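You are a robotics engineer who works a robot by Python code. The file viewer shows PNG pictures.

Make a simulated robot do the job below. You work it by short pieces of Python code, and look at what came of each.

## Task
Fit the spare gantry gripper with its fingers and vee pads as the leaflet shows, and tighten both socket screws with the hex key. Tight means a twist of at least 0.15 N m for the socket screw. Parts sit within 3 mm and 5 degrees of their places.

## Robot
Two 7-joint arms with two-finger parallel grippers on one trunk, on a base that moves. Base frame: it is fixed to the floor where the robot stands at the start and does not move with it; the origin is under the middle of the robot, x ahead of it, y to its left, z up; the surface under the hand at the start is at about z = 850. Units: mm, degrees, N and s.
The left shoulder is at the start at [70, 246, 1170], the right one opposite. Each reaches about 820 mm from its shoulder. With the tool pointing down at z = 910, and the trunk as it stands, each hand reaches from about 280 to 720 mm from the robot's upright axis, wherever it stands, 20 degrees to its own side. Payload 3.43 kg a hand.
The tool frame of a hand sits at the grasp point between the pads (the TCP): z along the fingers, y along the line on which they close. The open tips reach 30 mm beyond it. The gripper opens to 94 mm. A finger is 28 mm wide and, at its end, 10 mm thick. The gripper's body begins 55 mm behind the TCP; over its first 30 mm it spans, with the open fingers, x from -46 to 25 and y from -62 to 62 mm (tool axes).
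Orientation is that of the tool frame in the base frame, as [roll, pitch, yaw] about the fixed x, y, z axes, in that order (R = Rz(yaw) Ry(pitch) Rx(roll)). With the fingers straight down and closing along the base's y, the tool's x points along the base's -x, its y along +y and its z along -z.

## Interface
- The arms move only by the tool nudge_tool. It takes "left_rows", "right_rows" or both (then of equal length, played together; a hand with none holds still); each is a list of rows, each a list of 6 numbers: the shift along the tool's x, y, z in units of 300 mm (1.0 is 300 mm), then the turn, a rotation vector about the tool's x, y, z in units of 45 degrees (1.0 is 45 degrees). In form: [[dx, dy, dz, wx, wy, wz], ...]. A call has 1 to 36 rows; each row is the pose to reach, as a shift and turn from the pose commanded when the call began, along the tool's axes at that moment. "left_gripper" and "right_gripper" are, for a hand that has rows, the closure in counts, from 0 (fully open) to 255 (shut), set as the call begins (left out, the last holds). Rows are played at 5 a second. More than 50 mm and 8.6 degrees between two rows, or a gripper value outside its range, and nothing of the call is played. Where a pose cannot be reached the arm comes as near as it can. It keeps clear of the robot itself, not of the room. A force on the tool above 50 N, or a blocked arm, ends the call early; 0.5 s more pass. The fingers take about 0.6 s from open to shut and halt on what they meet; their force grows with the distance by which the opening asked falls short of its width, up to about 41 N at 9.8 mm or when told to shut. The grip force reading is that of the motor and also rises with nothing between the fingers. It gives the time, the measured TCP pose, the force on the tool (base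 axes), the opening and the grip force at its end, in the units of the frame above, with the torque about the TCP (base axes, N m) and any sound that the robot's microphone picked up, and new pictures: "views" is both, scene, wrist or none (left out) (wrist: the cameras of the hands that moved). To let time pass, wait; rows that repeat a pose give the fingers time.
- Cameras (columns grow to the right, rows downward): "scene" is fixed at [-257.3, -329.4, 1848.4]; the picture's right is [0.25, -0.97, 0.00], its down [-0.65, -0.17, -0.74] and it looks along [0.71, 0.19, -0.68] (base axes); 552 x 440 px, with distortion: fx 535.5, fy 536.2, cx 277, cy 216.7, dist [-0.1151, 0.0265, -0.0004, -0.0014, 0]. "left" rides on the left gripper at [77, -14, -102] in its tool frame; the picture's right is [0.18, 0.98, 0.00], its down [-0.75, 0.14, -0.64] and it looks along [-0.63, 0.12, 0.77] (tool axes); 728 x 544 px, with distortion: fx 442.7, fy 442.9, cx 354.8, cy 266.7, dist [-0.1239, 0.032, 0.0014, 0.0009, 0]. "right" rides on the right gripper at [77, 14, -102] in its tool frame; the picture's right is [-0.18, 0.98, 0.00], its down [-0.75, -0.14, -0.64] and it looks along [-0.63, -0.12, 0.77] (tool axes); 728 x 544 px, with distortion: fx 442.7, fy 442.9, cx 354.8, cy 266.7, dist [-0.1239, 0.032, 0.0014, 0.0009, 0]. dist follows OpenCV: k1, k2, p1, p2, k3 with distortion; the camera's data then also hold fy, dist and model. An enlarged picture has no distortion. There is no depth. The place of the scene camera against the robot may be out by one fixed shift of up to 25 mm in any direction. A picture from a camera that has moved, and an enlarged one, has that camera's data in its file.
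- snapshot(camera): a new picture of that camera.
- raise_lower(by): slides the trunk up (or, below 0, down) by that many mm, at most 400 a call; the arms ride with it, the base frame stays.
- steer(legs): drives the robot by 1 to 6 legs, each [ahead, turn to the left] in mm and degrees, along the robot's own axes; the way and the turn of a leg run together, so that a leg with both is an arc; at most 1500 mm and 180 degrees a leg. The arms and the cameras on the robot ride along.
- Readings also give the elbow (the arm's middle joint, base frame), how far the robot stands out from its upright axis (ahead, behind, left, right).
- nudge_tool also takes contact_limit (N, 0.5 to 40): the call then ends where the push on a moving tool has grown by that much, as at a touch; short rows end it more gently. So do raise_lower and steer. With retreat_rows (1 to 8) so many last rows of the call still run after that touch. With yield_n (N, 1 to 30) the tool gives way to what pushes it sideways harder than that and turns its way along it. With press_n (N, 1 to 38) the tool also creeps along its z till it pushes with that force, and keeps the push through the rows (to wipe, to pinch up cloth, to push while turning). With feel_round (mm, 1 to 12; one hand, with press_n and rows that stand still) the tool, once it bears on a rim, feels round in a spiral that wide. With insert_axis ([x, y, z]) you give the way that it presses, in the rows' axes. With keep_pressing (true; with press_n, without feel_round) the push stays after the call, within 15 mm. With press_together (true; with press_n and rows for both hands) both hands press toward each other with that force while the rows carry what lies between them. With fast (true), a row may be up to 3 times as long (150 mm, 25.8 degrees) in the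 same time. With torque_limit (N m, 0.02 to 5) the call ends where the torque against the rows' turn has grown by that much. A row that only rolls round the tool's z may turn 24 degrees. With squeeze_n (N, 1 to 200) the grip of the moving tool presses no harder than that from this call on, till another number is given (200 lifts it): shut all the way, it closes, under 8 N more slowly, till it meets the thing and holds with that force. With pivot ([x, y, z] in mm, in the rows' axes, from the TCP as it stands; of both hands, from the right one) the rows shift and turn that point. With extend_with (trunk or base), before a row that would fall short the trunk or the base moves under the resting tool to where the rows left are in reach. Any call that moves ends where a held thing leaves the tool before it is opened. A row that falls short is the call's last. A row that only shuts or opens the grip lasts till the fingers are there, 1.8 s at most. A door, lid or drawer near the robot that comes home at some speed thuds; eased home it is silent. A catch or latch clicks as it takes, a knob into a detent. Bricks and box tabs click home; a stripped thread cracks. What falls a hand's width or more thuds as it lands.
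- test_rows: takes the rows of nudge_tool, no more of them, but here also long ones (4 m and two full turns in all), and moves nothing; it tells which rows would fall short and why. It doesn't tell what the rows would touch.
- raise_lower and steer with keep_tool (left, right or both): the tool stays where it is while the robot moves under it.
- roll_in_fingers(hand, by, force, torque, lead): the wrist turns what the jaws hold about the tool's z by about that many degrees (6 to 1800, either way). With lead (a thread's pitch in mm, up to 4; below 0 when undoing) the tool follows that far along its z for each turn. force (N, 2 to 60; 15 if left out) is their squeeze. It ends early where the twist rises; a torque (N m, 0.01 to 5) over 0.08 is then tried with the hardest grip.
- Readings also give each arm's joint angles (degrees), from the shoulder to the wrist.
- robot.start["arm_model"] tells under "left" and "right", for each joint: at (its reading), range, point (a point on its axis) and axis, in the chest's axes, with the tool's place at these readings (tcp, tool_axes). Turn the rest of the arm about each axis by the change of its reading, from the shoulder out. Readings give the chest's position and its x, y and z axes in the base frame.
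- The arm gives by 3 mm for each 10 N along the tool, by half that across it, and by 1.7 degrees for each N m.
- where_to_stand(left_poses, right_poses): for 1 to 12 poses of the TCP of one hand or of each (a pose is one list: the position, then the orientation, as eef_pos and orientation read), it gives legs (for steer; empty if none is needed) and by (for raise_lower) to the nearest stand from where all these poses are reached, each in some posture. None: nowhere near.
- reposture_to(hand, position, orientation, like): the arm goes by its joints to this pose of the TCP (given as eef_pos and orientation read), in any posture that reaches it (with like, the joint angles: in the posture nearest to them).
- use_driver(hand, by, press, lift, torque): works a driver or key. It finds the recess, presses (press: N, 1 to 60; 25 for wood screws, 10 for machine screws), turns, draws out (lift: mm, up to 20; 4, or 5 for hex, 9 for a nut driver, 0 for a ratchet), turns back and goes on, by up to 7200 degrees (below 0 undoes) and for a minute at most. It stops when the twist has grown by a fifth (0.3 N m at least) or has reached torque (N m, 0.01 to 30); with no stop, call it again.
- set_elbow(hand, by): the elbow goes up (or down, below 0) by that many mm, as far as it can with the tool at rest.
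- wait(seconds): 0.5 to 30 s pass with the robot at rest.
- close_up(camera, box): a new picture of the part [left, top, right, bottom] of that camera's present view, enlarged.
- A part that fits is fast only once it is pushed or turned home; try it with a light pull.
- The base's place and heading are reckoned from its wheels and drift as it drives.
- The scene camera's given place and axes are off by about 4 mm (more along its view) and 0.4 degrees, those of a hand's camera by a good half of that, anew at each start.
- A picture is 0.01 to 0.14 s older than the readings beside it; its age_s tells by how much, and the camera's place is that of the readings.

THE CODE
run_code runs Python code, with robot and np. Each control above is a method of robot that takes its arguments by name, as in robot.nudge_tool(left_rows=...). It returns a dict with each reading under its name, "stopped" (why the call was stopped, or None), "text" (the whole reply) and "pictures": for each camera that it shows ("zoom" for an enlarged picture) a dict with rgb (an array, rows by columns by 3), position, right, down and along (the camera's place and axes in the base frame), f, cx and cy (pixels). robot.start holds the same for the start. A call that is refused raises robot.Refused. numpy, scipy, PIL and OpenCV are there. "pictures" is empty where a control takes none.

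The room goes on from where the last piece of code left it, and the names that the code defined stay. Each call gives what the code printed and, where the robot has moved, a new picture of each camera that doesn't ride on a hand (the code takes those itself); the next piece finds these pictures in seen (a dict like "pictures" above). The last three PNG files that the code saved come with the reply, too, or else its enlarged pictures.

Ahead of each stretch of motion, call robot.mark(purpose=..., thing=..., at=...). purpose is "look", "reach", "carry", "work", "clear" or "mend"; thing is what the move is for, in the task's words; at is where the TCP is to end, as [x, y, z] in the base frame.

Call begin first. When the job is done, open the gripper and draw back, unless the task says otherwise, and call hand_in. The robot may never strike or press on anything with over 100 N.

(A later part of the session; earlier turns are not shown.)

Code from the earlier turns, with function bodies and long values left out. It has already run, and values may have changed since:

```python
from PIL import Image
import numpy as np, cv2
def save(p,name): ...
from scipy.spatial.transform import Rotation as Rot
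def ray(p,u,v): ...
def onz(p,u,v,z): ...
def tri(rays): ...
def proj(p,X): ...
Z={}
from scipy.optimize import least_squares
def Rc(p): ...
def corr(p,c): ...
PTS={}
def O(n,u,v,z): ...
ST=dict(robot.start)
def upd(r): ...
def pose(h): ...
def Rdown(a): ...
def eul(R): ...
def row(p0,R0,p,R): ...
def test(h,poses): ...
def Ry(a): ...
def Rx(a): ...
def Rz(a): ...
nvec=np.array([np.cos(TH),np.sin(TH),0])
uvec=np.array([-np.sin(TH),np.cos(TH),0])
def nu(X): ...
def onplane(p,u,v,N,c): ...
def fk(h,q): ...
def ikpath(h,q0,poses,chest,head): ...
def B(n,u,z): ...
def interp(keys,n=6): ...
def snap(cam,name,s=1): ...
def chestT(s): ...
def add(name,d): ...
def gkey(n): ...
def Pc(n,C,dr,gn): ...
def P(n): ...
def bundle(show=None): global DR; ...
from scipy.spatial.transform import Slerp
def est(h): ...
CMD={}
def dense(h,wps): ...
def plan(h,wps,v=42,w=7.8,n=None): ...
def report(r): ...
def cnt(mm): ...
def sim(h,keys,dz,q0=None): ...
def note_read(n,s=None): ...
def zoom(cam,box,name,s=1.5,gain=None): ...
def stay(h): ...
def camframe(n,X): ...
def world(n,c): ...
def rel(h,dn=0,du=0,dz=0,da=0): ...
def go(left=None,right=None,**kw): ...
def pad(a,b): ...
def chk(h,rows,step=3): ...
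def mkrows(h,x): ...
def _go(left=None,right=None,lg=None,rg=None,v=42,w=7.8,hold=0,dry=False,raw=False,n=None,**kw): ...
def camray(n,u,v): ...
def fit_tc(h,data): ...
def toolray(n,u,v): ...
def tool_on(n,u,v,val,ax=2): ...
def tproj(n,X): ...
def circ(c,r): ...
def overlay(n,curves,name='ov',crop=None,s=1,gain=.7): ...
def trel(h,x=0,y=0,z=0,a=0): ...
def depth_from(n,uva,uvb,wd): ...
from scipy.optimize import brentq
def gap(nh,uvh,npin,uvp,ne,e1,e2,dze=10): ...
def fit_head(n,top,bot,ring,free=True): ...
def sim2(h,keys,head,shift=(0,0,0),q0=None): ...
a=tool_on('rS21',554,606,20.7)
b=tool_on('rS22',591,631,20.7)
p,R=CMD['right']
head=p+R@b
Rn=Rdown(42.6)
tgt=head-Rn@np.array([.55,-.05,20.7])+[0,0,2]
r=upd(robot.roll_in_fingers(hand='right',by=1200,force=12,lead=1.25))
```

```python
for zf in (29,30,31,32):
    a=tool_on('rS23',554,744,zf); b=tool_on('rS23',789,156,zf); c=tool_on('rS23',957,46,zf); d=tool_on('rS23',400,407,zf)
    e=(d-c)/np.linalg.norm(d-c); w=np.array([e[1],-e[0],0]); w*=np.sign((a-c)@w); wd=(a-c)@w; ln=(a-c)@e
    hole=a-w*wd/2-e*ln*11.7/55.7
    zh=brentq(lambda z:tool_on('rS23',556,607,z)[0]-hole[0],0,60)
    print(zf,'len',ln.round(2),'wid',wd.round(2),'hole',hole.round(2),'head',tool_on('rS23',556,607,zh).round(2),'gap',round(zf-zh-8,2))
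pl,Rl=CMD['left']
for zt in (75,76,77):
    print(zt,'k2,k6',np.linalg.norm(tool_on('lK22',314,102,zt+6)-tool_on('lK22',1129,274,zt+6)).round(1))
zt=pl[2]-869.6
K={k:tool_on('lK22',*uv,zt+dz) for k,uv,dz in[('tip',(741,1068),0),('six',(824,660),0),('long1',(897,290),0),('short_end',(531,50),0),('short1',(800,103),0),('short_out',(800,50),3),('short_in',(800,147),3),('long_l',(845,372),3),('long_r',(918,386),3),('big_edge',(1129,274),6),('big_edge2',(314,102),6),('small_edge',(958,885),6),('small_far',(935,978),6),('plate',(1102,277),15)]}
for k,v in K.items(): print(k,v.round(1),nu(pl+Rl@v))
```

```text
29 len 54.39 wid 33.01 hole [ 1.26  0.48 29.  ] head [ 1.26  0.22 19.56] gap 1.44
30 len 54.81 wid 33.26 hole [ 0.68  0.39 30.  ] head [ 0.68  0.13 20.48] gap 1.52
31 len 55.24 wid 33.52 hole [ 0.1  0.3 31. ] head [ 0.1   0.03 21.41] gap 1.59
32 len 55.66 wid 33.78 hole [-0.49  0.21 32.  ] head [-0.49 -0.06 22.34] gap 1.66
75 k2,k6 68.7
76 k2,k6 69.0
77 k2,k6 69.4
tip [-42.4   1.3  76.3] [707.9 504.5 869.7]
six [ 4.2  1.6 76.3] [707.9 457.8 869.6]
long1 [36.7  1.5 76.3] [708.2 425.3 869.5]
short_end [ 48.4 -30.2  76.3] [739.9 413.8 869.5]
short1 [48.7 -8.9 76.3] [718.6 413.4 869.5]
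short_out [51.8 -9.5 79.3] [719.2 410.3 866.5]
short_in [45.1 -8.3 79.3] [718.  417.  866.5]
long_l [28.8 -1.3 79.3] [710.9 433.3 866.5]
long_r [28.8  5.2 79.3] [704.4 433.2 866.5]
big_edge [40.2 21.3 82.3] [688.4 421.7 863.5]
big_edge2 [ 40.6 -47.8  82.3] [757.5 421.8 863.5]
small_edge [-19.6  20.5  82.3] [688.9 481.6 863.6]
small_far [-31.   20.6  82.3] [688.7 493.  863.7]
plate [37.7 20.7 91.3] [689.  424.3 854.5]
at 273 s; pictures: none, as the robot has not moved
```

```python
def Rhor(b):  # left tool level, x up, z toward bench angle b
    z=np.cos(np.radians(b))*nvec+np.sin(np.radians(b))*uvec; x=np.array([0,0,1.]); return np.stack([x,np.cross(z,x),z],1)
def slerp(R0,R1,t): return Slerp([0,1],Rot.from_matrix(np.stack([R0,R1])))(t).as_matrix()
RK=Rdown(65.4); GK=B(707.7,465.3,887.3)
def handpath(b,kn,ku,kz):
    RH=Rhor(b); H=B(kn,ku,kz)-21*RH[:,2]
    return [(GK+[0,0,35],RK),(B(690,400,975),slerp(RK,RH,.15)),((B(690,400,975)+H)/2+[0,0,20],slerp(RK,RH,.55)),(H,RH)]
c,A=chestT(ST); hd=np.degrees(np.arctan2(A[1,0],A[0,0]))
for b,kn,ku in((-90,600,220),(-60,600,240),(-45,620,250),(-30,640,260)):
    print(b); W=[(GK,RK)]+handpath(b,kn,ku,1075); rows=plan('left',W); go(left=rows,raw=True,dry=True)
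    for (q,e,el),k in list(zip(ikpath('left',ST['left_joint angles'],rows,c,hd),rows))[::-4][::-1]: print('  ',nu(k[0]),q.round(0),round(e,1),'elbow',nu(el),'wrist',nu(k[0]-190*k[1][:,2]))
```

```text
-90
17 rows: every row is in reach
   [709.1 462.6 930.2] [122.   8.   4.  84.  -0. -44.  94.] 0.0 elbow [ 482.3  426.2 1365.2] wrist [ 709.1  462.3 1120.2]
   [695.  414.8 965.4] [128.  13.   9.  91.   4. -47.  93.] 0.0 elbow [ 458.4  446.9 1390.6] wrist [ 695.   449.2 1152.3]
   [ 657.5  341.  1030.7] [133.  33.  20. 101.  15. -56.  87.] 0.0 elbow [ 402.2  523.4 1387.4] wrist [ 657.3  460.9 1178.1]
   [ 623.5  282.6 1063.7] [122.  48.  31. 107.  29. -61.  77.] 0.0 elbow [ 374.9  575.9 1327.4] wrist [ 623.4  459.  1134.2]
   [ 600.  241. 1075.] [106.  52.  42. 109.  44. -68.  64.] 0.0 elbow [ 377.9  587.7 1272.2] wrist [ 600.  431. 1075.]
-60
17 rows: every row is in reach
   [709.1 462.6 929.8] [122.   8.   4.  84.  -0. -44.  94.] 0.0 elbow [ 482.5  426.2 1364.9] wrist [ 709.1  462.4 1119.8]
   [694.2 410.6 967.6] [130.  14.   9.  94.   3. -42.  93.] 0.0 elbow [ 453.   447.4 1398. ] wrist [ 683.7  445.9 1154. ]
   [ 652.9  346.2 1031.8] [139.  39.  16. 112.  10. -36.  85.] 0.0 elbow [ 368.2  543.1 1395.1] wrist [ 610.2  460.6 1177.3]
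   [ 615.5  294.8 1063.9] [128.  67.  28. 125.  17. -29.  68.] 0.0 elbow [ 294.9  614.8 1297.7] wrist [ 540.   455.  1132.7]
   [ 589.5  258.2 1075. ] [ 97.  75.  50. 130.  51. -33.  31.] 0.0 elbow [ 276.7  623.9 1232.7] wrist [ 494.5  422.7 1075. ]
-45
18 rows: every row is in reach
   [708.2 464.4 898.9] [117.   8.   4.  82.  -1. -42.  93.] 0.0 elbow [ 491.6  428.4 1343. ] wrist [ 708.2  464.2 1088.9]
   [685.7 391.4 983.5] [134.  18.  10. 101.   4. -36.  93.] 0.0 elbow [ 433.9  462.  1411.4] wrist [ 661.3  441.6 1165.1]
   [ 654.3  342.7 1037.4] [141.  44.  16. 118.   7. -24.  84.] 0.0 elbow [ 348.6  559.1 1388.2] wrist [ 585.3  455.5 1173.8]
   [ 625.4  297.1 1065.2] [118.  75.  39. 131.  12. -11.  63.] 0.0 elbow [ 269.1  624.1 1262. ] wrist [ 514.3  437.9 1128. ]
   [ 605.2  264.8 1075. ] [ 69.  78.  76. 136.  85. -24. -10.] 0.0 elbow [ 255.9  623.7 1202.1] wrist [ 470.8  399.2 1075. ]
-30
18 rows: every row is in reach
   [708.1 464.5 896.7] [117.   8.   4.  81.  -1. -41.  93.] 0.0 elbow [ 492.2  428.6 1341.4] wrist [ 708.1  464.4 1086.7]
   [685.1 389.  986.3] [136.  18.  10. 104.   4. -32.  93.] 0.0 elbow [ 428.6  462.4 1417.1] wrist [ 650.9  438.3 1166.6]
   [ 660.7  344.  1038.3] [142.  45.  15. 122.   4. -12.  84.] 0.0 elbow [ 342.2  562.  1388.6] wrist [ 569.9  444.3 1171.8]
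   [ 637.9  301.  1065.4] [105.  77.  51. 135. -22.   9.  86.] 0.0 elbow [ 264.8  625.4 1243.8] wrist [ 497.5  414.  1125.6]
   [ 621.8  270.5 1075. ] [ 80.  73.  63. 139. -73.  42. 116.] 0.0 elbow [ 283.6  621.  1206.7] wrist [ 457.3  365.5 1075. ]
at 273 s; pictures: scene
```

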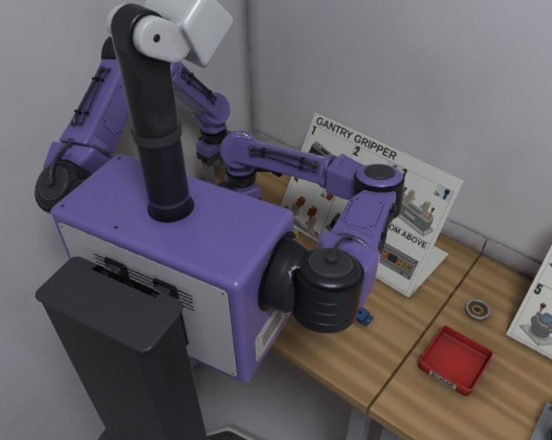

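```python
def Rn_(a): return Rot.from_rotvec(np.radians(a)*nvec).as_matrix()
def Rtilt(hd_,t): return Rn_(t)@Rdown(hd_)   # t>0 swings the tool toward +u
print((Rtilt(-24.8,90).T@np.stack([nvec,uvec,[0,0,1]],1)).round(2))
def show(h,rows,step=4,q0=None):
    c,A=chestT(ST); hd=np.degrees(np.arctan2(A[1,0],A[0,0])); r=ikpath(h,q0 if q0 is not None else ST[h+'_joint angles'],rows,c,hd)
    for (q,e,el),k in list(zip(r,rows))[::-step][::-1]: print('  ',nu(k[0]),q.round(0),round(e,1),'elbow',nu(el),'wrist',nu(k[0]-190*k[1][:,2]))
    return r[-1][0]
RG=Rtilt(-24.8,90)
for kn,ku,kz in((680,330,1050),(620,330,1080)):
    W=[rel('right',0,3,58),(B(620,255,1060),Rtilt(55,15)),(B((620+kn)/2,250,1065),Rtilt(0,50)),(B(kn,ku-55,kz),RG)]
    rows=plan('right',W,w=8.3); go(right=rows,raw=True,dry=True); q=show('right',rows)
    save_=CMD['right']; CMD['right']=rows[-1]
    rows=plan('right',[(B(kn,ku+6,kz),RG),(B(kn,ku-60,kz+20),RG),(B(620,240,1100),Rtilt(-24.8,40)),(B(601,264,1045),Rdown(-24.8))]); CMD['right']=save_; show('right',rows,q0=q)
```

```text
[[-1.  0. -0.]
 [-0.  0.  1.]
 [ 0.  1.  0.]]
27 rows: every row is in reach
   [ 602.5  266.2 1035.9] [  90.    3.   88.   89.  -57. -106.  -18.] 0.0 elbow [ 619.7  -71.2 1238. ] wrist [ 601.9  263.9 1225.9]
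   [ 608.8  262.5 1052.7] [ 93.   8.  87.  93. -57. -96.   7.] 0.0 elbow [ 624.8  -96.1 1253.4] wrist [ 615.9  239.4 1241.2]
   [ 617.6  256.2 1059. ] [ 96.  13.  85.  98. -61. -86.  34.] 0.0 elbow [ 627.4 -123.5 1265. ] wrist [ 620.4  211.6 1243.7]
   [ 629.5  251.  1062.7] [ 91.  23.  87. 104. -67. -70.  50.] 0.0 elbow [ 628.1 -172.6 1245.1] wrist [ 642.8  162.5 1230.4]
   [ 645.6  248.6 1064.9] [ 84.  33.  89. 110. -79. -49.  68.] 0.0 elbow [ 618.5 -220.5 1214. ] wrist [ 652.2  113.3 1198. ]
   [ 663.4  259.  1060.5] [ 66.  37.  98. 108. -76. -26.  55.] 0.0 elbow [ 593.6 -245.6 1141.3] wrist [ 670.7   81.  1126.6]
   [ 680.  275. 1050.] [ 37.  27. 122.  98. -54. -27.  23.] 0.0 elbow [ 531.1 -215.5 1032.8] wrist [ 680.   85. 1050.]
   [ 680.   291.2 1050. ] [ 38.  24. 121.  96. -55. -26.  24.] 0.0 elbow [ 535.7 -201.6 1033. ] wrist [ 680.   101.2 1050. ]
   [ 668.4  263.9 1076.9] [ 53.  36. 108. 107. -66. -19.  45.] 0.0 elbow [ 570.7 -245.8 1095.4] wrist [ 668.4   75.5 1101.1]
   [ 627.8  243.7 1097.5] [ 78.  37.  97. 118. -88. -48. 105.] 0.0 elbow [ 609.1 -241.9 1192.9] wrist [ 627.8   92.7 1212.9]
   [ 612.7  244.7 1087.4] [ 96.  21.  88. 107. -66. -78. 121.] 0.0 elbow [ 627.5 -163.5 1267.3] wrist [ 612.7  171.9 1262.9]
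   [ 601.  264. 1045.] [100.   2.  79.  89. -50. -96. 126.] 0.0 elbow [ 614.6  -67.4 1286.9] wrist [ 601.  264. 1235.]
27 rows: every row is in reach
   [ 602.6  266.2 1035.9] [  90.    3.   88.   89.  -57. -106.  -18.] 0.0 elbow [ 619.7  -71.3 1238. ] wrist [ 602.1  263.9 1225.9]
   [ 611.3  262.2 1052.7] [ 93.   8.  87.  92. -56. -97.   7.] 0.0 elbow [ 624.9  -96.5 1253. ] wrist [ 618.4  239.1 1241.2]
   [ 619.3  256.  1059. ] [ 95.  13.  85.  98. -61. -86.  34.] 0.0 elbow [ 627.5 -123.7 1264.7] wrist [ 622.1  211.4 1243.7]
   [ 620.4  252.5 1062. ] [ 92.  23.  87. 105. -68. -70.  52.] 0.0 elbow [ 628.2 -171.3 1245.9] wrist [ 633.7  164.1 1229.7]
   [ 620.   250.2 1064. ] [ 85.  33.  88. 114. -84. -49.  74.] 0.0 elbow [ 618.6 -220.5 1214.6] wrist [ 626.7  114.8 1197.2]
   [ 620.   257.6 1070.6] [ 70.  39.  93. 117. -94. -22.  74.] 0.0 elbow [ 595.4 -254.1 1156.3] wrist [ 627.3   79.6 1136.7]
   [ 620.  275. 1080.] [ 43.  33. 112. 113. -72. -13.  41.] 0.0 elbow [ 544.6 -241.5 1057.7] wrist [ 620.   85. 1080.]
   [ 620.   291.2 1080. ] [ 45.  31. 109. 110. -75. -11.  43.] 0.0 elbow [ 553.4 -227.4 1061.1] wrist [ 620.   101.2 1080. ]
   [ 620.2  261.4 1100. ] [ 50.  37. 111. 118. -96. -20.  75.] 0.0 elbow [ 561.2 -255.6 1087.8] wrist [ 620.2   73.  1124.5]
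   [ 621.3  242.3 1100. ] [ 69.  36. 106. 119. -90. -57. 107.] 0.0 elbow [ 602.  -238.9 1158.5] wrist [ 621.3   91.4 1215.5]
   [ 614.2  244.4 1086.2] [ 88.  21.  95. 107. -68. -86. 123.] 0.0 elbow [ 628.9 -162.6 1233.3] wrist [ 614.2  171.6 1261.7]
   [ 601.  264. 1045.] [  95.    3.   85.   89.  -53. -103.  130.] 0.0 elbow [ 618.6  -70.3 1260.3] wrist [ 601.  264. 1235.]
at 273 s; pictures: scene
```

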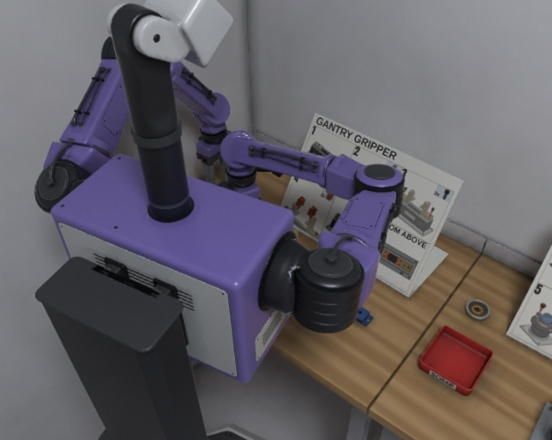

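```python
YH=15; RGR=Rz(YH)@RG; RGL=Rz(YH)@RK; KT=B(640,320,1080); dK=RGR[:,2]
HLp=KT+55.1*dK+[0,0,21]; HRp=KT-55*dK
Wr=[rel('right',0,3,58),(B(620,255,1065),Rtilt(60,15)),(B(640,250,1078),Rz(8)@Rtilt(0,50)),(HRp,RGR)]
Rrows=plan('right',Wr,w=8.3); show('right',Rrows)
Lrows=plan('left',[(GK+[0,0,25],RK),(GK,RK)],v=12)
Lrows,Rrows=pad(Lrows,Rrows); go(left=Lrows,right=Rrows,raw=True,dry=True)
show('left',plan('left',[(GK,RK),(GK+[0,0,35],RK),(HLp,RGL)]))
```

```text
[ 601.5  265.5 1021.1] [  88.    2.   87.   89.  -59. -106.  -23.] 0.0 elbow [ 618.6  -68.2 1228.2] wrist [ 598.3  266.6 1211.1]
   [ 607.7  263.4 1052.8] [ 92.   7.  88.  92. -56. -99.   0.] 0.0 elbow [ 624.   -91.3 1251.1] wrist [ 613.7  244.2 1241.8]
   [ 616.9  256.6 1062.3] [ 95.  13.  86.  97. -60. -88.  27.] 0.0 elbow [ 627.4 -121.1 1262.7] wrist [ 620.5  214.4 1247.5]
   [ 626.5  251.9 1070.8] [ 92.  22.  89. 102. -62. -74.  43.] 0.0 elbow [ 628.6 -165.7 1247. ] wrist [ 645.7  169.6 1240.9]
   [ 637.   249.2 1077. ] [ 84.  32.  91. 108. -68. -54.  56.] 0.0 elbow [ 619.9 -215.3 1214.8] wrist [ 661.6  117.9 1212.2]
   [ 646.8  255.7 1079.4] [ 65.  35. 103. 105. -55. -41.  41.] 0.0 elbow [ 594.9 -238.4 1137.8] wrist [ 689.5   83.7 1147.8]
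   [ 654.2  266.9 1080. ] [ 45.  28. 119.  97. -36. -44.  22.] 0.0 elbow [ 555.7 -217.6 1059.6] wrist [ 703.4   83.3 1080. ]
26 rows: every row is in reach
   [708.2 464.4 899.1] [117.   8.   4.  82.  -1. -42.  93.] 0.0 elbow [ 491.6  428.4 1343.2] wrist [ 708.2  464.2 1089.1]
   [ 683.5  438.1 1023.4] [139.   5.   3.  97.   5. -50. 104.] 0.0 elbow [ 437.1  402.8 1438.8] wrist [ 683.5  438.1 1213.4]
   [ 625.7  373.2 1101. ] [159.  -1.   7. 113.  12. -54. 116.] 0.0 elbow [ 363.6  356.3 1500.2] wrist [ 625.7  373.2 1291. ]
at 273 s; pictures: scene
```

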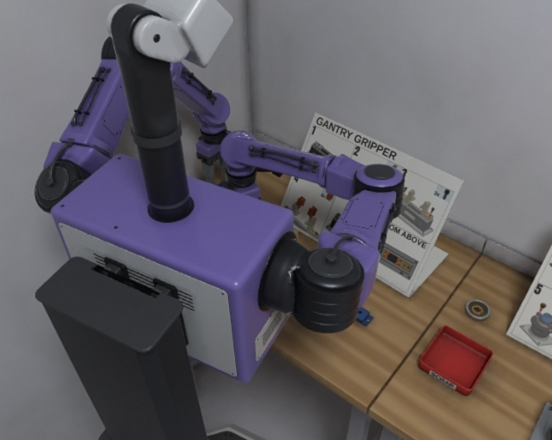

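```python
robot.mark(purpose='reach',thing='hex key',at=GK.round(0).tolist())
r=go(left=Lrows,right=Rrows,raw=True,lg=cnt(24),rg=cnt(26),squeeze_n=200)
snap('left','l24'); zoom('left',[250,0,450,330],'lK24',2,gain=.8)
```

```text
t=278.7 stopped=None
 left: pos [837.8, 126.8, 889.2] cmd [837.6 125.5 887.3] ori [179.9, 0.1, -114.5] F [-0.1, 0.3, -0.4] T [0.0, 0.01, 0.0] open 24.3 grip 0.0 q [115.7, 7.9, 3.3, 80.9, -0.7, -40.8, 92.4] elbow(nu) [ 498.   428.1 1336.8]
 right: pos [707.0, -33.5, 1079.6] cmd [ 705.8  -32.2 1080. ] ori [90.0, -0.3, 170.1] F [0.1, 0.2, 1.0] T [0.01, -0.02, 0.02] open 26.1 grip 0.1 q [46.3, 29.2, 117.0, 97.3, -34.1, -42.4, 21.5] elbow(nu) [ 562.8 -219.9 1063.3]
 {"left joints allow a turn about the tool's z of": [310.0, -110.0], "right joints allow a turn about the tool's z of": [210.0, -210.0], 'chest position': [233.7, -19.9, 1236.8]}
lK24 (1086, 1456, 3) 1390.0
at 279 s; pictures: scene, l24.png, lK24.png
```

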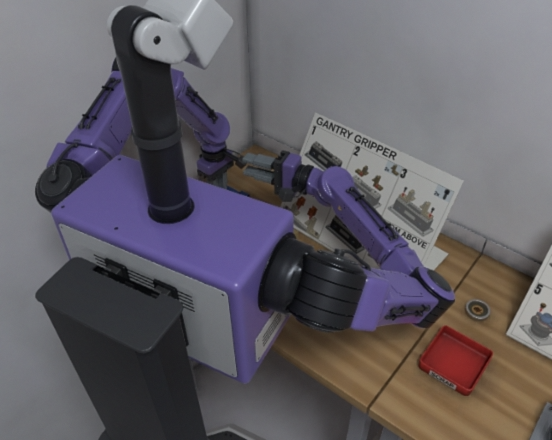

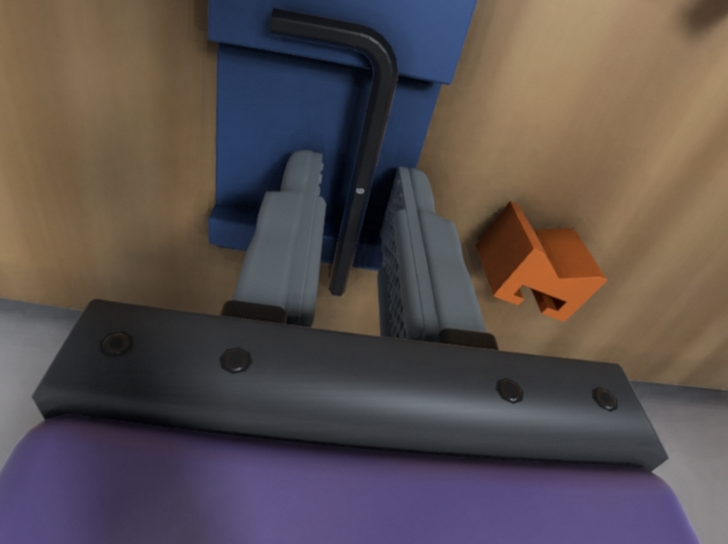

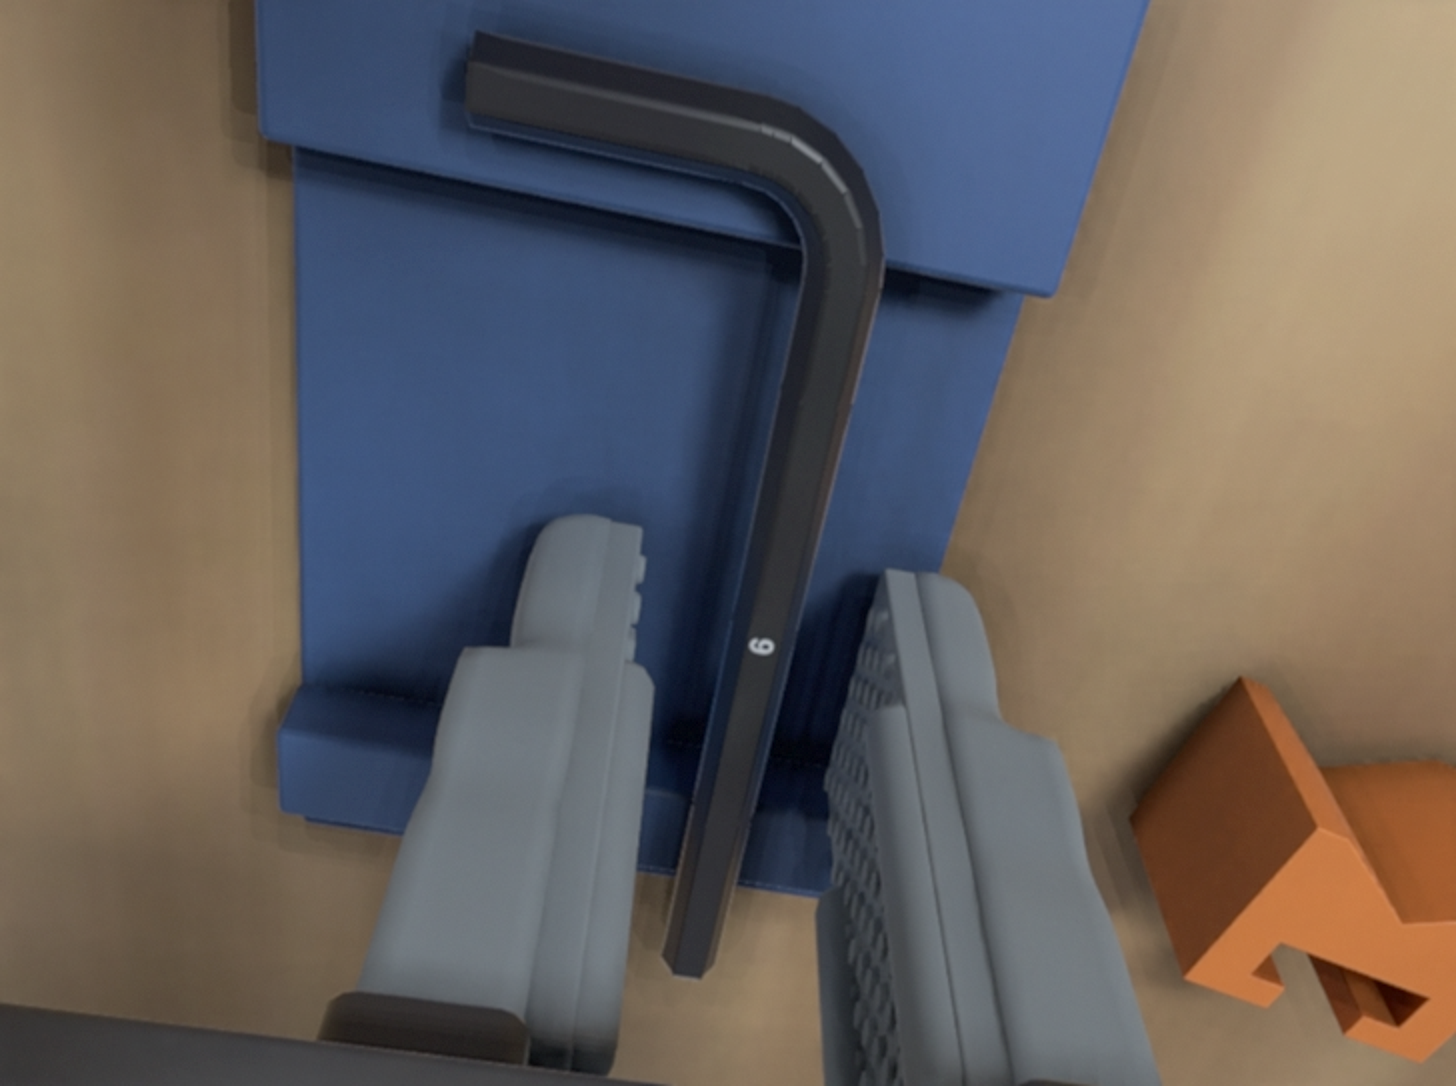

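```python
z,m=depth_from('lK24',(261,136),(1056,296),69.1); print(z,m,[tool_on('lK24',*uv,z-6).round(1) for uv in((688,977),(761,646),(843,290),(467,90))])
r=go(left=stay('left'),raw=True,lg=255)
zoom('left',[250,0,450,330],'lK25',2,gain=.8)
```

```text
24.407276235100035 [ 44.9  -14.43  24.41] [array([-38. ,   0.2,  18.4]), array([ 8.6,  0.3, 18.4]), array([43.5,  0.7, 18.4]), array([ 52.8, -31.4,  18.4])]
t=279.2 stopped=None
 left: pos [837.9, 126.8, 889.0] cmd [837.6 125.5 887.3] ori [179.9, 0.1, -114.5] F [-0.1, -0.6, -0.3] T [0.01, 0.0, -0.01] open 5.6 grip 40.7 q [115.6, 7.9, 3.3, 80.9, -0.7, -40.8, 92.4] elbow(nu) [ 498.   428.1 1336.8]
 right: pos [707.3, -32.3, 1080.7] cmd [ 705.8  -32.2 1080. ] ori [90.0, -0.3, 170.1] F [-0.3, 0.4, -0.3] T [-0.01, 0.0, 0.0] open 26.1 grip 0.1 q [46.3, 29.0, 117.1, 97.1, -34.0, -42.5, 21.5] elbow(nu) [ 559.5 -219.3 1063.3]
 {'left_mean force': [-0.23, -0.01, -0.26], 'right_mean force': [0.1, -0.21, -0.11], "left joints allow a turn about the tool's z of": [310.0, -110.0], 'chest position': [233.8, -19.9, 1236.8]}
lK25 (1086, 1456, 3) 1390.0
at 279 s; pictures: scene, lK25.png
```

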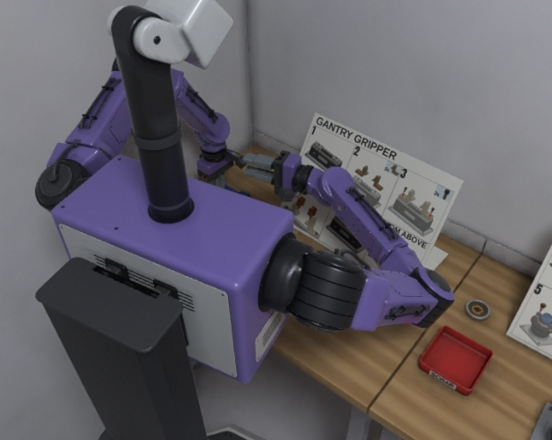

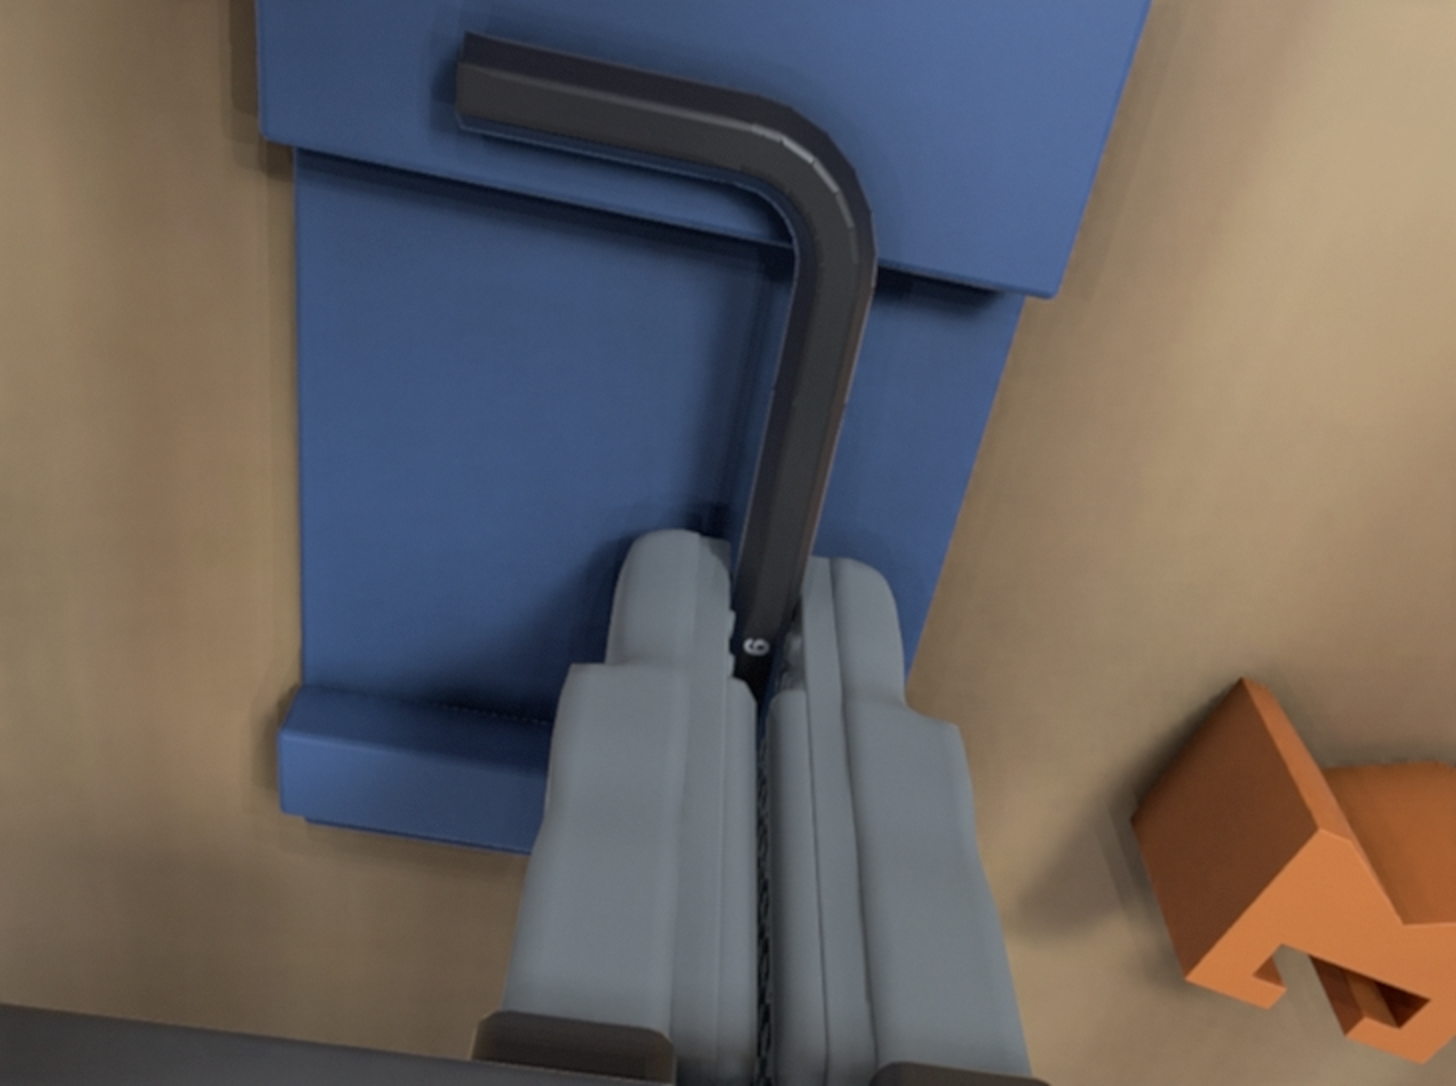

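```python
PICK_L=(CMD['left'][0].copy(),CMD['left'][1].copy())
HLp=KT+56.2*dK+[0,0,21.4]
W=[(GK+[0,0,35],RK),(HLp+12*dK+[0,0,-45],slerp(RK,RGL,.85)),(HLp,RGL)]
go(left=W,dry=True)
robot.mark(purpose='carry',thing='hex key',at=HLp.round(0).tolist())
r=go(left=W,v=35)
snap('right','r26'); zoom('left',[250,0,450,330],'lK26',1.5,gain=.8)
```

```text
9 rows: every row is in reach
t=281.7 stopped=None
 left: pos [723.3, 80.3, 1102.5] cmd [ 724.8   77.4 1101.4] ori [-179.8, 0.0, -99.5] F [0.2, -0.5, -0.1] T [0.0, 0.0, 0.0] open 5.6 grip 41.1 q [160.4, -0.4, 6.5, 113.7, 11.9, -54.4, 115.7] elbow(nu) [ 361.1  355.3 1498.4]
 right: pos [706.9, -32.1, 1080.9] cmd [ 705.8  -32.2 1080. ] ori [90.0, -0.3, 170.1] F [0.2, 0.3, 0.2] T [0.02, 0.02, -0.01] open 26.1 grip 0.0 q [46.3, 29.1, 117.0, 97.2, -34.1, -42.4, 21.5] elbow(nu) [ 559.5 -219.3 1063.3]
 {"left joints allow a turn about the tool's z of": [360.0, -70.0], 'chest position': [233.7, -19.7, 1236.8]}
lK26 (814, 1092, 3) 1042.5
at 282 s; pictures: scene, r26.png, lK26.png
```

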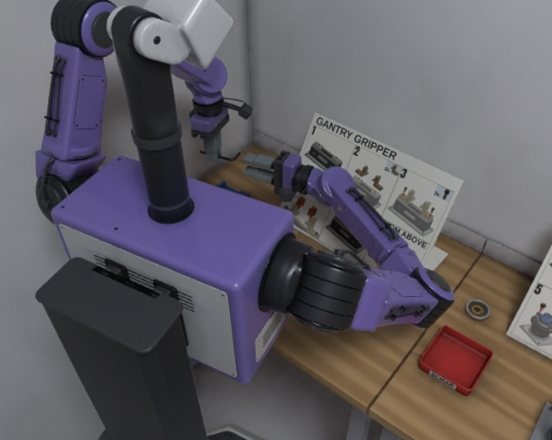

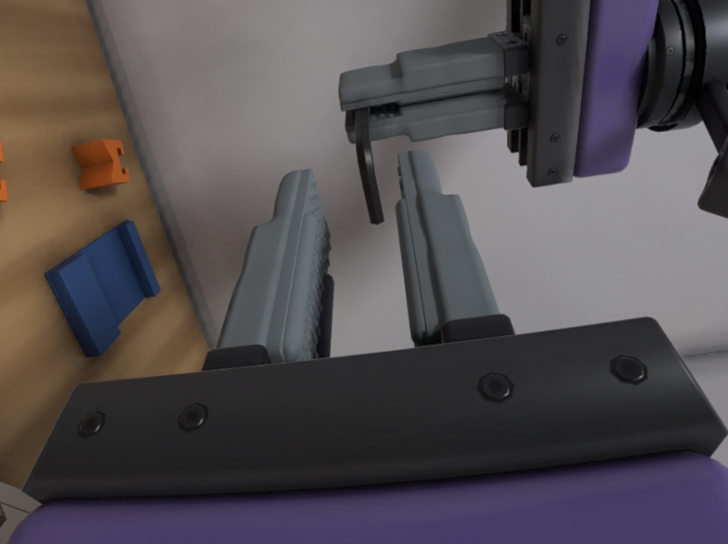

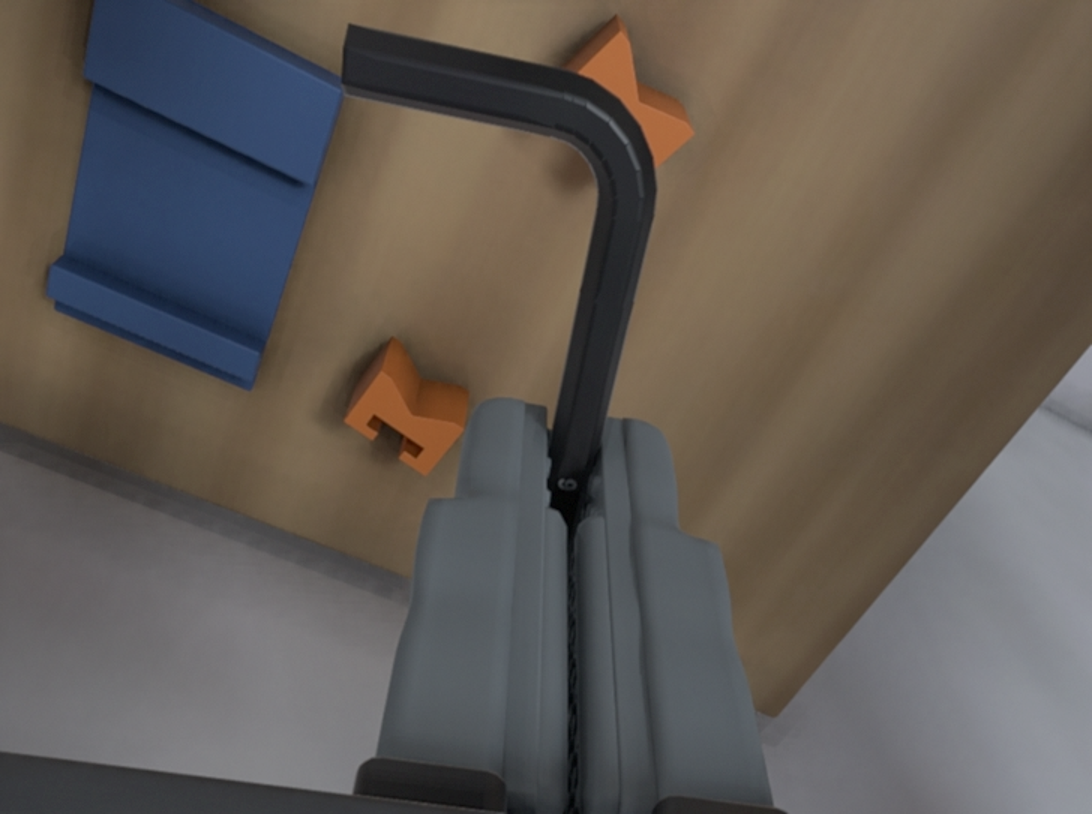

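```python
zoom('right',[320,55,440,240],'rK26',2,gain=.6)
zoom('scene',[190,120,290,195],'sK26',2)
pl,Rl,pl2,Rl2=est('left'); pr,Rr,pr2,Rr2=est('right')
for nm,(a,Ra,b_,Rb) in {'read':(pl,Rl,pr,Rr),'fk':(pl2,Rl2,pr2,Rr2),'cmd':(*CMD['left'],*CMD['right'])}.items():
    print(nm,[(Rb.T@(a+Ra@np.array(k)-b_)).round(1) for k in([56.2,0,21.4],[-38,0,21.4],[52.8,-32.2,21.4])])
go(right=[trel('right',0,0,z) for z in (20,40,50,55,58,60,62,64)],raw=True,dry=True)
```

```text
rK26 (1086, 1456, 3) 2497.8
sK26 (886, 1104, 3) 5875.0
read [array([ 2.7,  0.2, 57.3]), array([  3.4,   0.2, 151.5]), array([-29.5,   0.5,  61. ])]
fk [array([ 0.8,  1.2, 56.6]), array([  1.3,   1.3, 150.8]), array([-31.4,   1.4,  60.2])]
cmd [array([-0.2,  0. , 55. ]), array([  0.1,   0. , 149.2]), array([-32.4,   0. ,  58.5])]
8 rows: every row is in reach
at 282 s; pictures: scene, rK26.png, sK26.png
```

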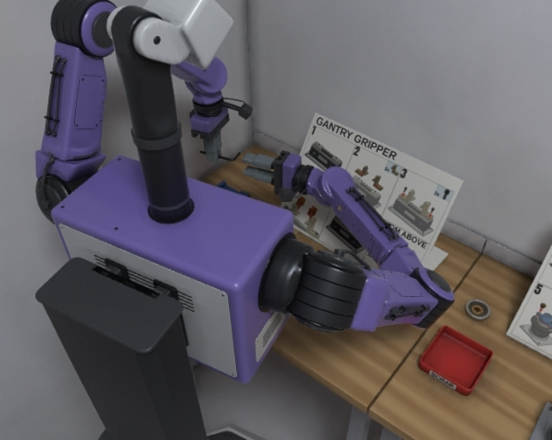

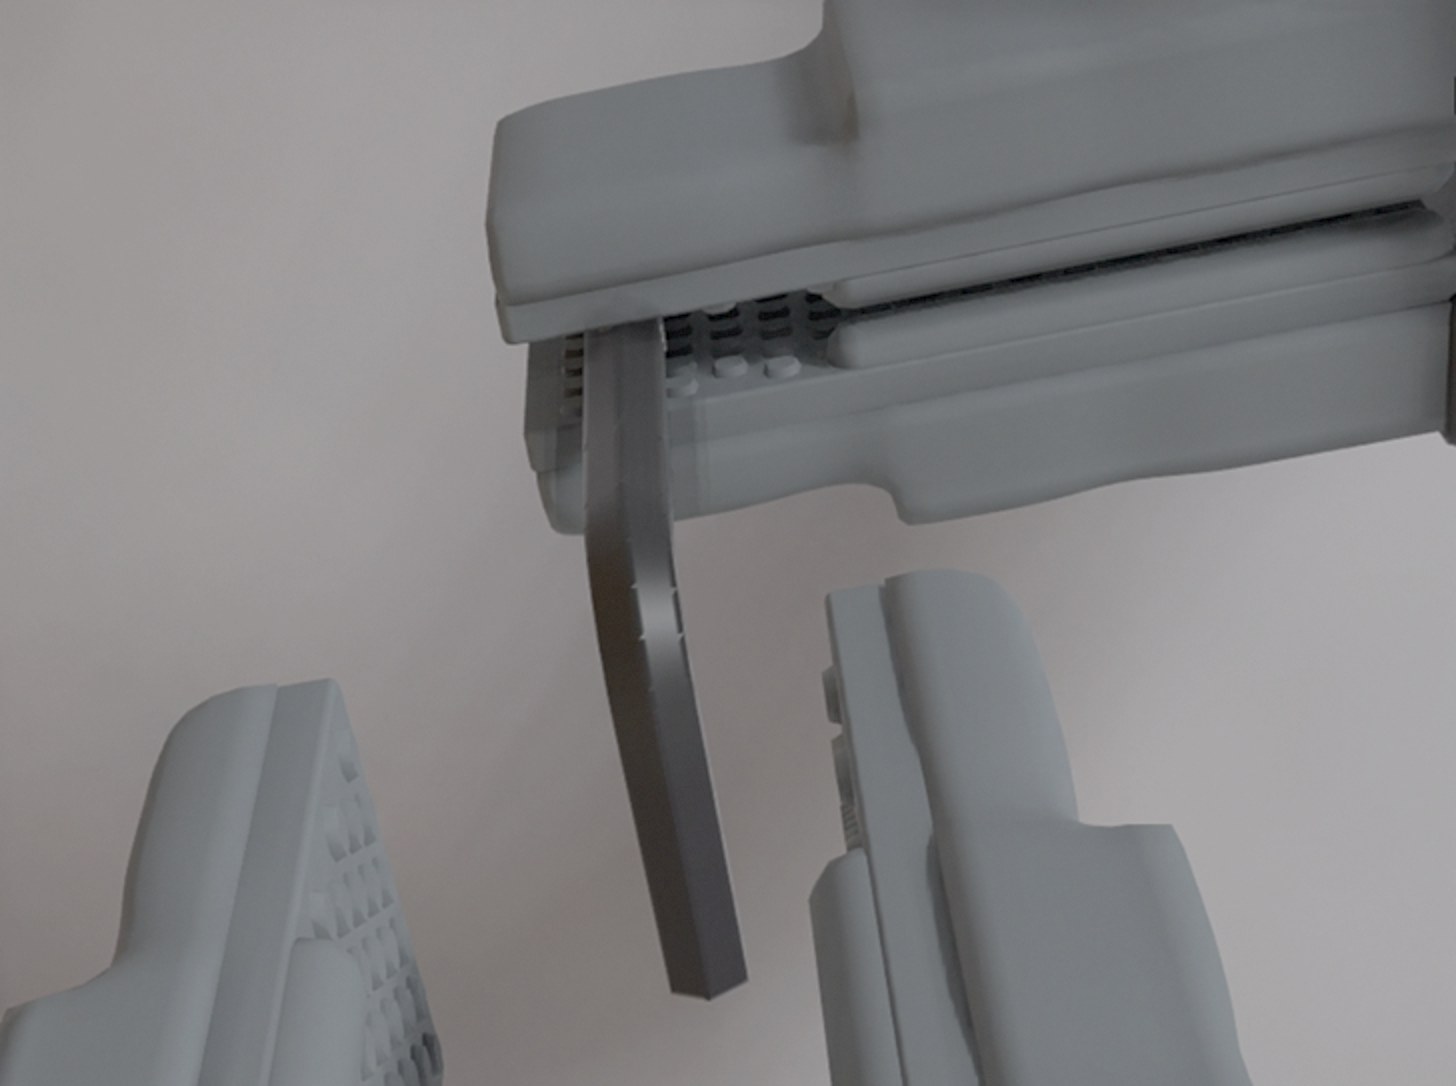

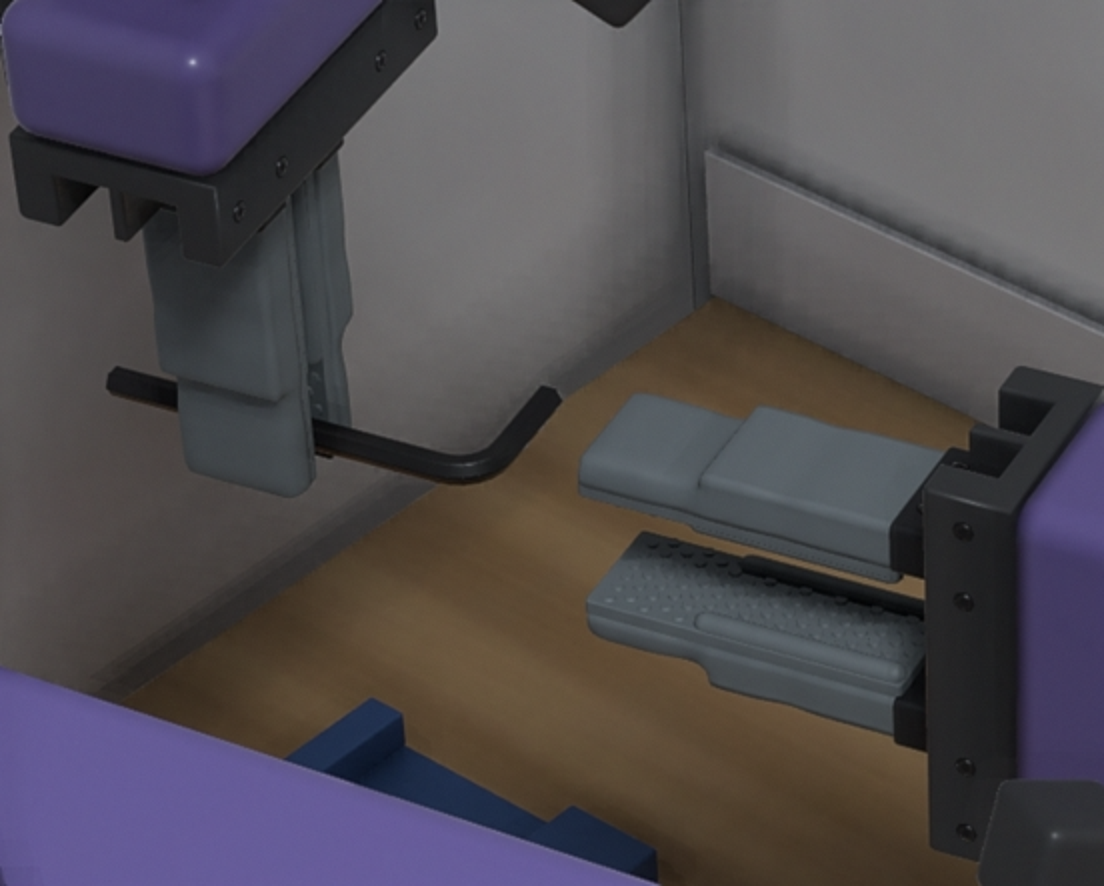

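```python
def f(x):
    r=[]
    for uv,X in(((709,1000),[-32.2,0,0]),((507,343),[3.3,-8.6,42.6]),((524,432),[-3.3,-8.6,42.6])):
        o,d=toolray('rK26',*uv); r+=list(np.cross(x+X-o,d)/.3)
    return np.array(r+list((x-[1.1,.5,56.3])/1.2))
k0=least_squares(f,[0,0,56]).x; print(k0.round(2))
tg=trel('right',k0[0]-.3,k0[1],k0[2]+3.5)
robot.mark(purpose='reach',thing='hex key',at=tg[0].round(0).tolist())
r=go(right=[tg],v=15)
zoom('left',[230,0,470,230],'lK27',2,gain=.7); zoom('right',[290,120,450,340],'rK27',1.5,gain=.6); zoom('scene',[190,120,290,195],'sK27',2)
```

```text
[ 2.12  1.16 56.11]
t=283.5 stopped=None
 left: pos [724.0, 79.1, 1102.0] cmd [ 724.8   77.4 1101.4] ori [-179.8, 0.0, -99.6] F [0.3, -0.8, 0.4] T [0.01, 0.02, -0.02] open 5.6 grip 41.4 q [160.4, -0.4, 6.5, 113.8, 11.9, -54.3, 115.6] elbow(nu) [ 361.1  355.3 1498.4]
 right: pos [714.3, 27.4, 1083.3] cmd [ 714.2   26.9 1081.2] ori [90.0, -0.3, 170.1] F [0.2, 0.0, 0.2] T [-0.01, 0.0, 0.0] open 26.1 grip 0.0 q [49.4, 20.2, 113.0, 92.2, -39.1, -36.7, 22.4] elbow(nu) [ 569.4 -172.4 1064.3]
 {"right joints allow a turn about the tool's z of": [220.0, -210.0], 'chest position': [233.7, -19.9, 1236.9]}
lK27 (1086, 1456, 3) 1954.0
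rK27 (814, 1092, 3) 1612.8000000000002
sK27 (886, 1104, 3) 5875.0
at 283 s; pictures: scene, lK27.png, rK27.png, sK27.png
```

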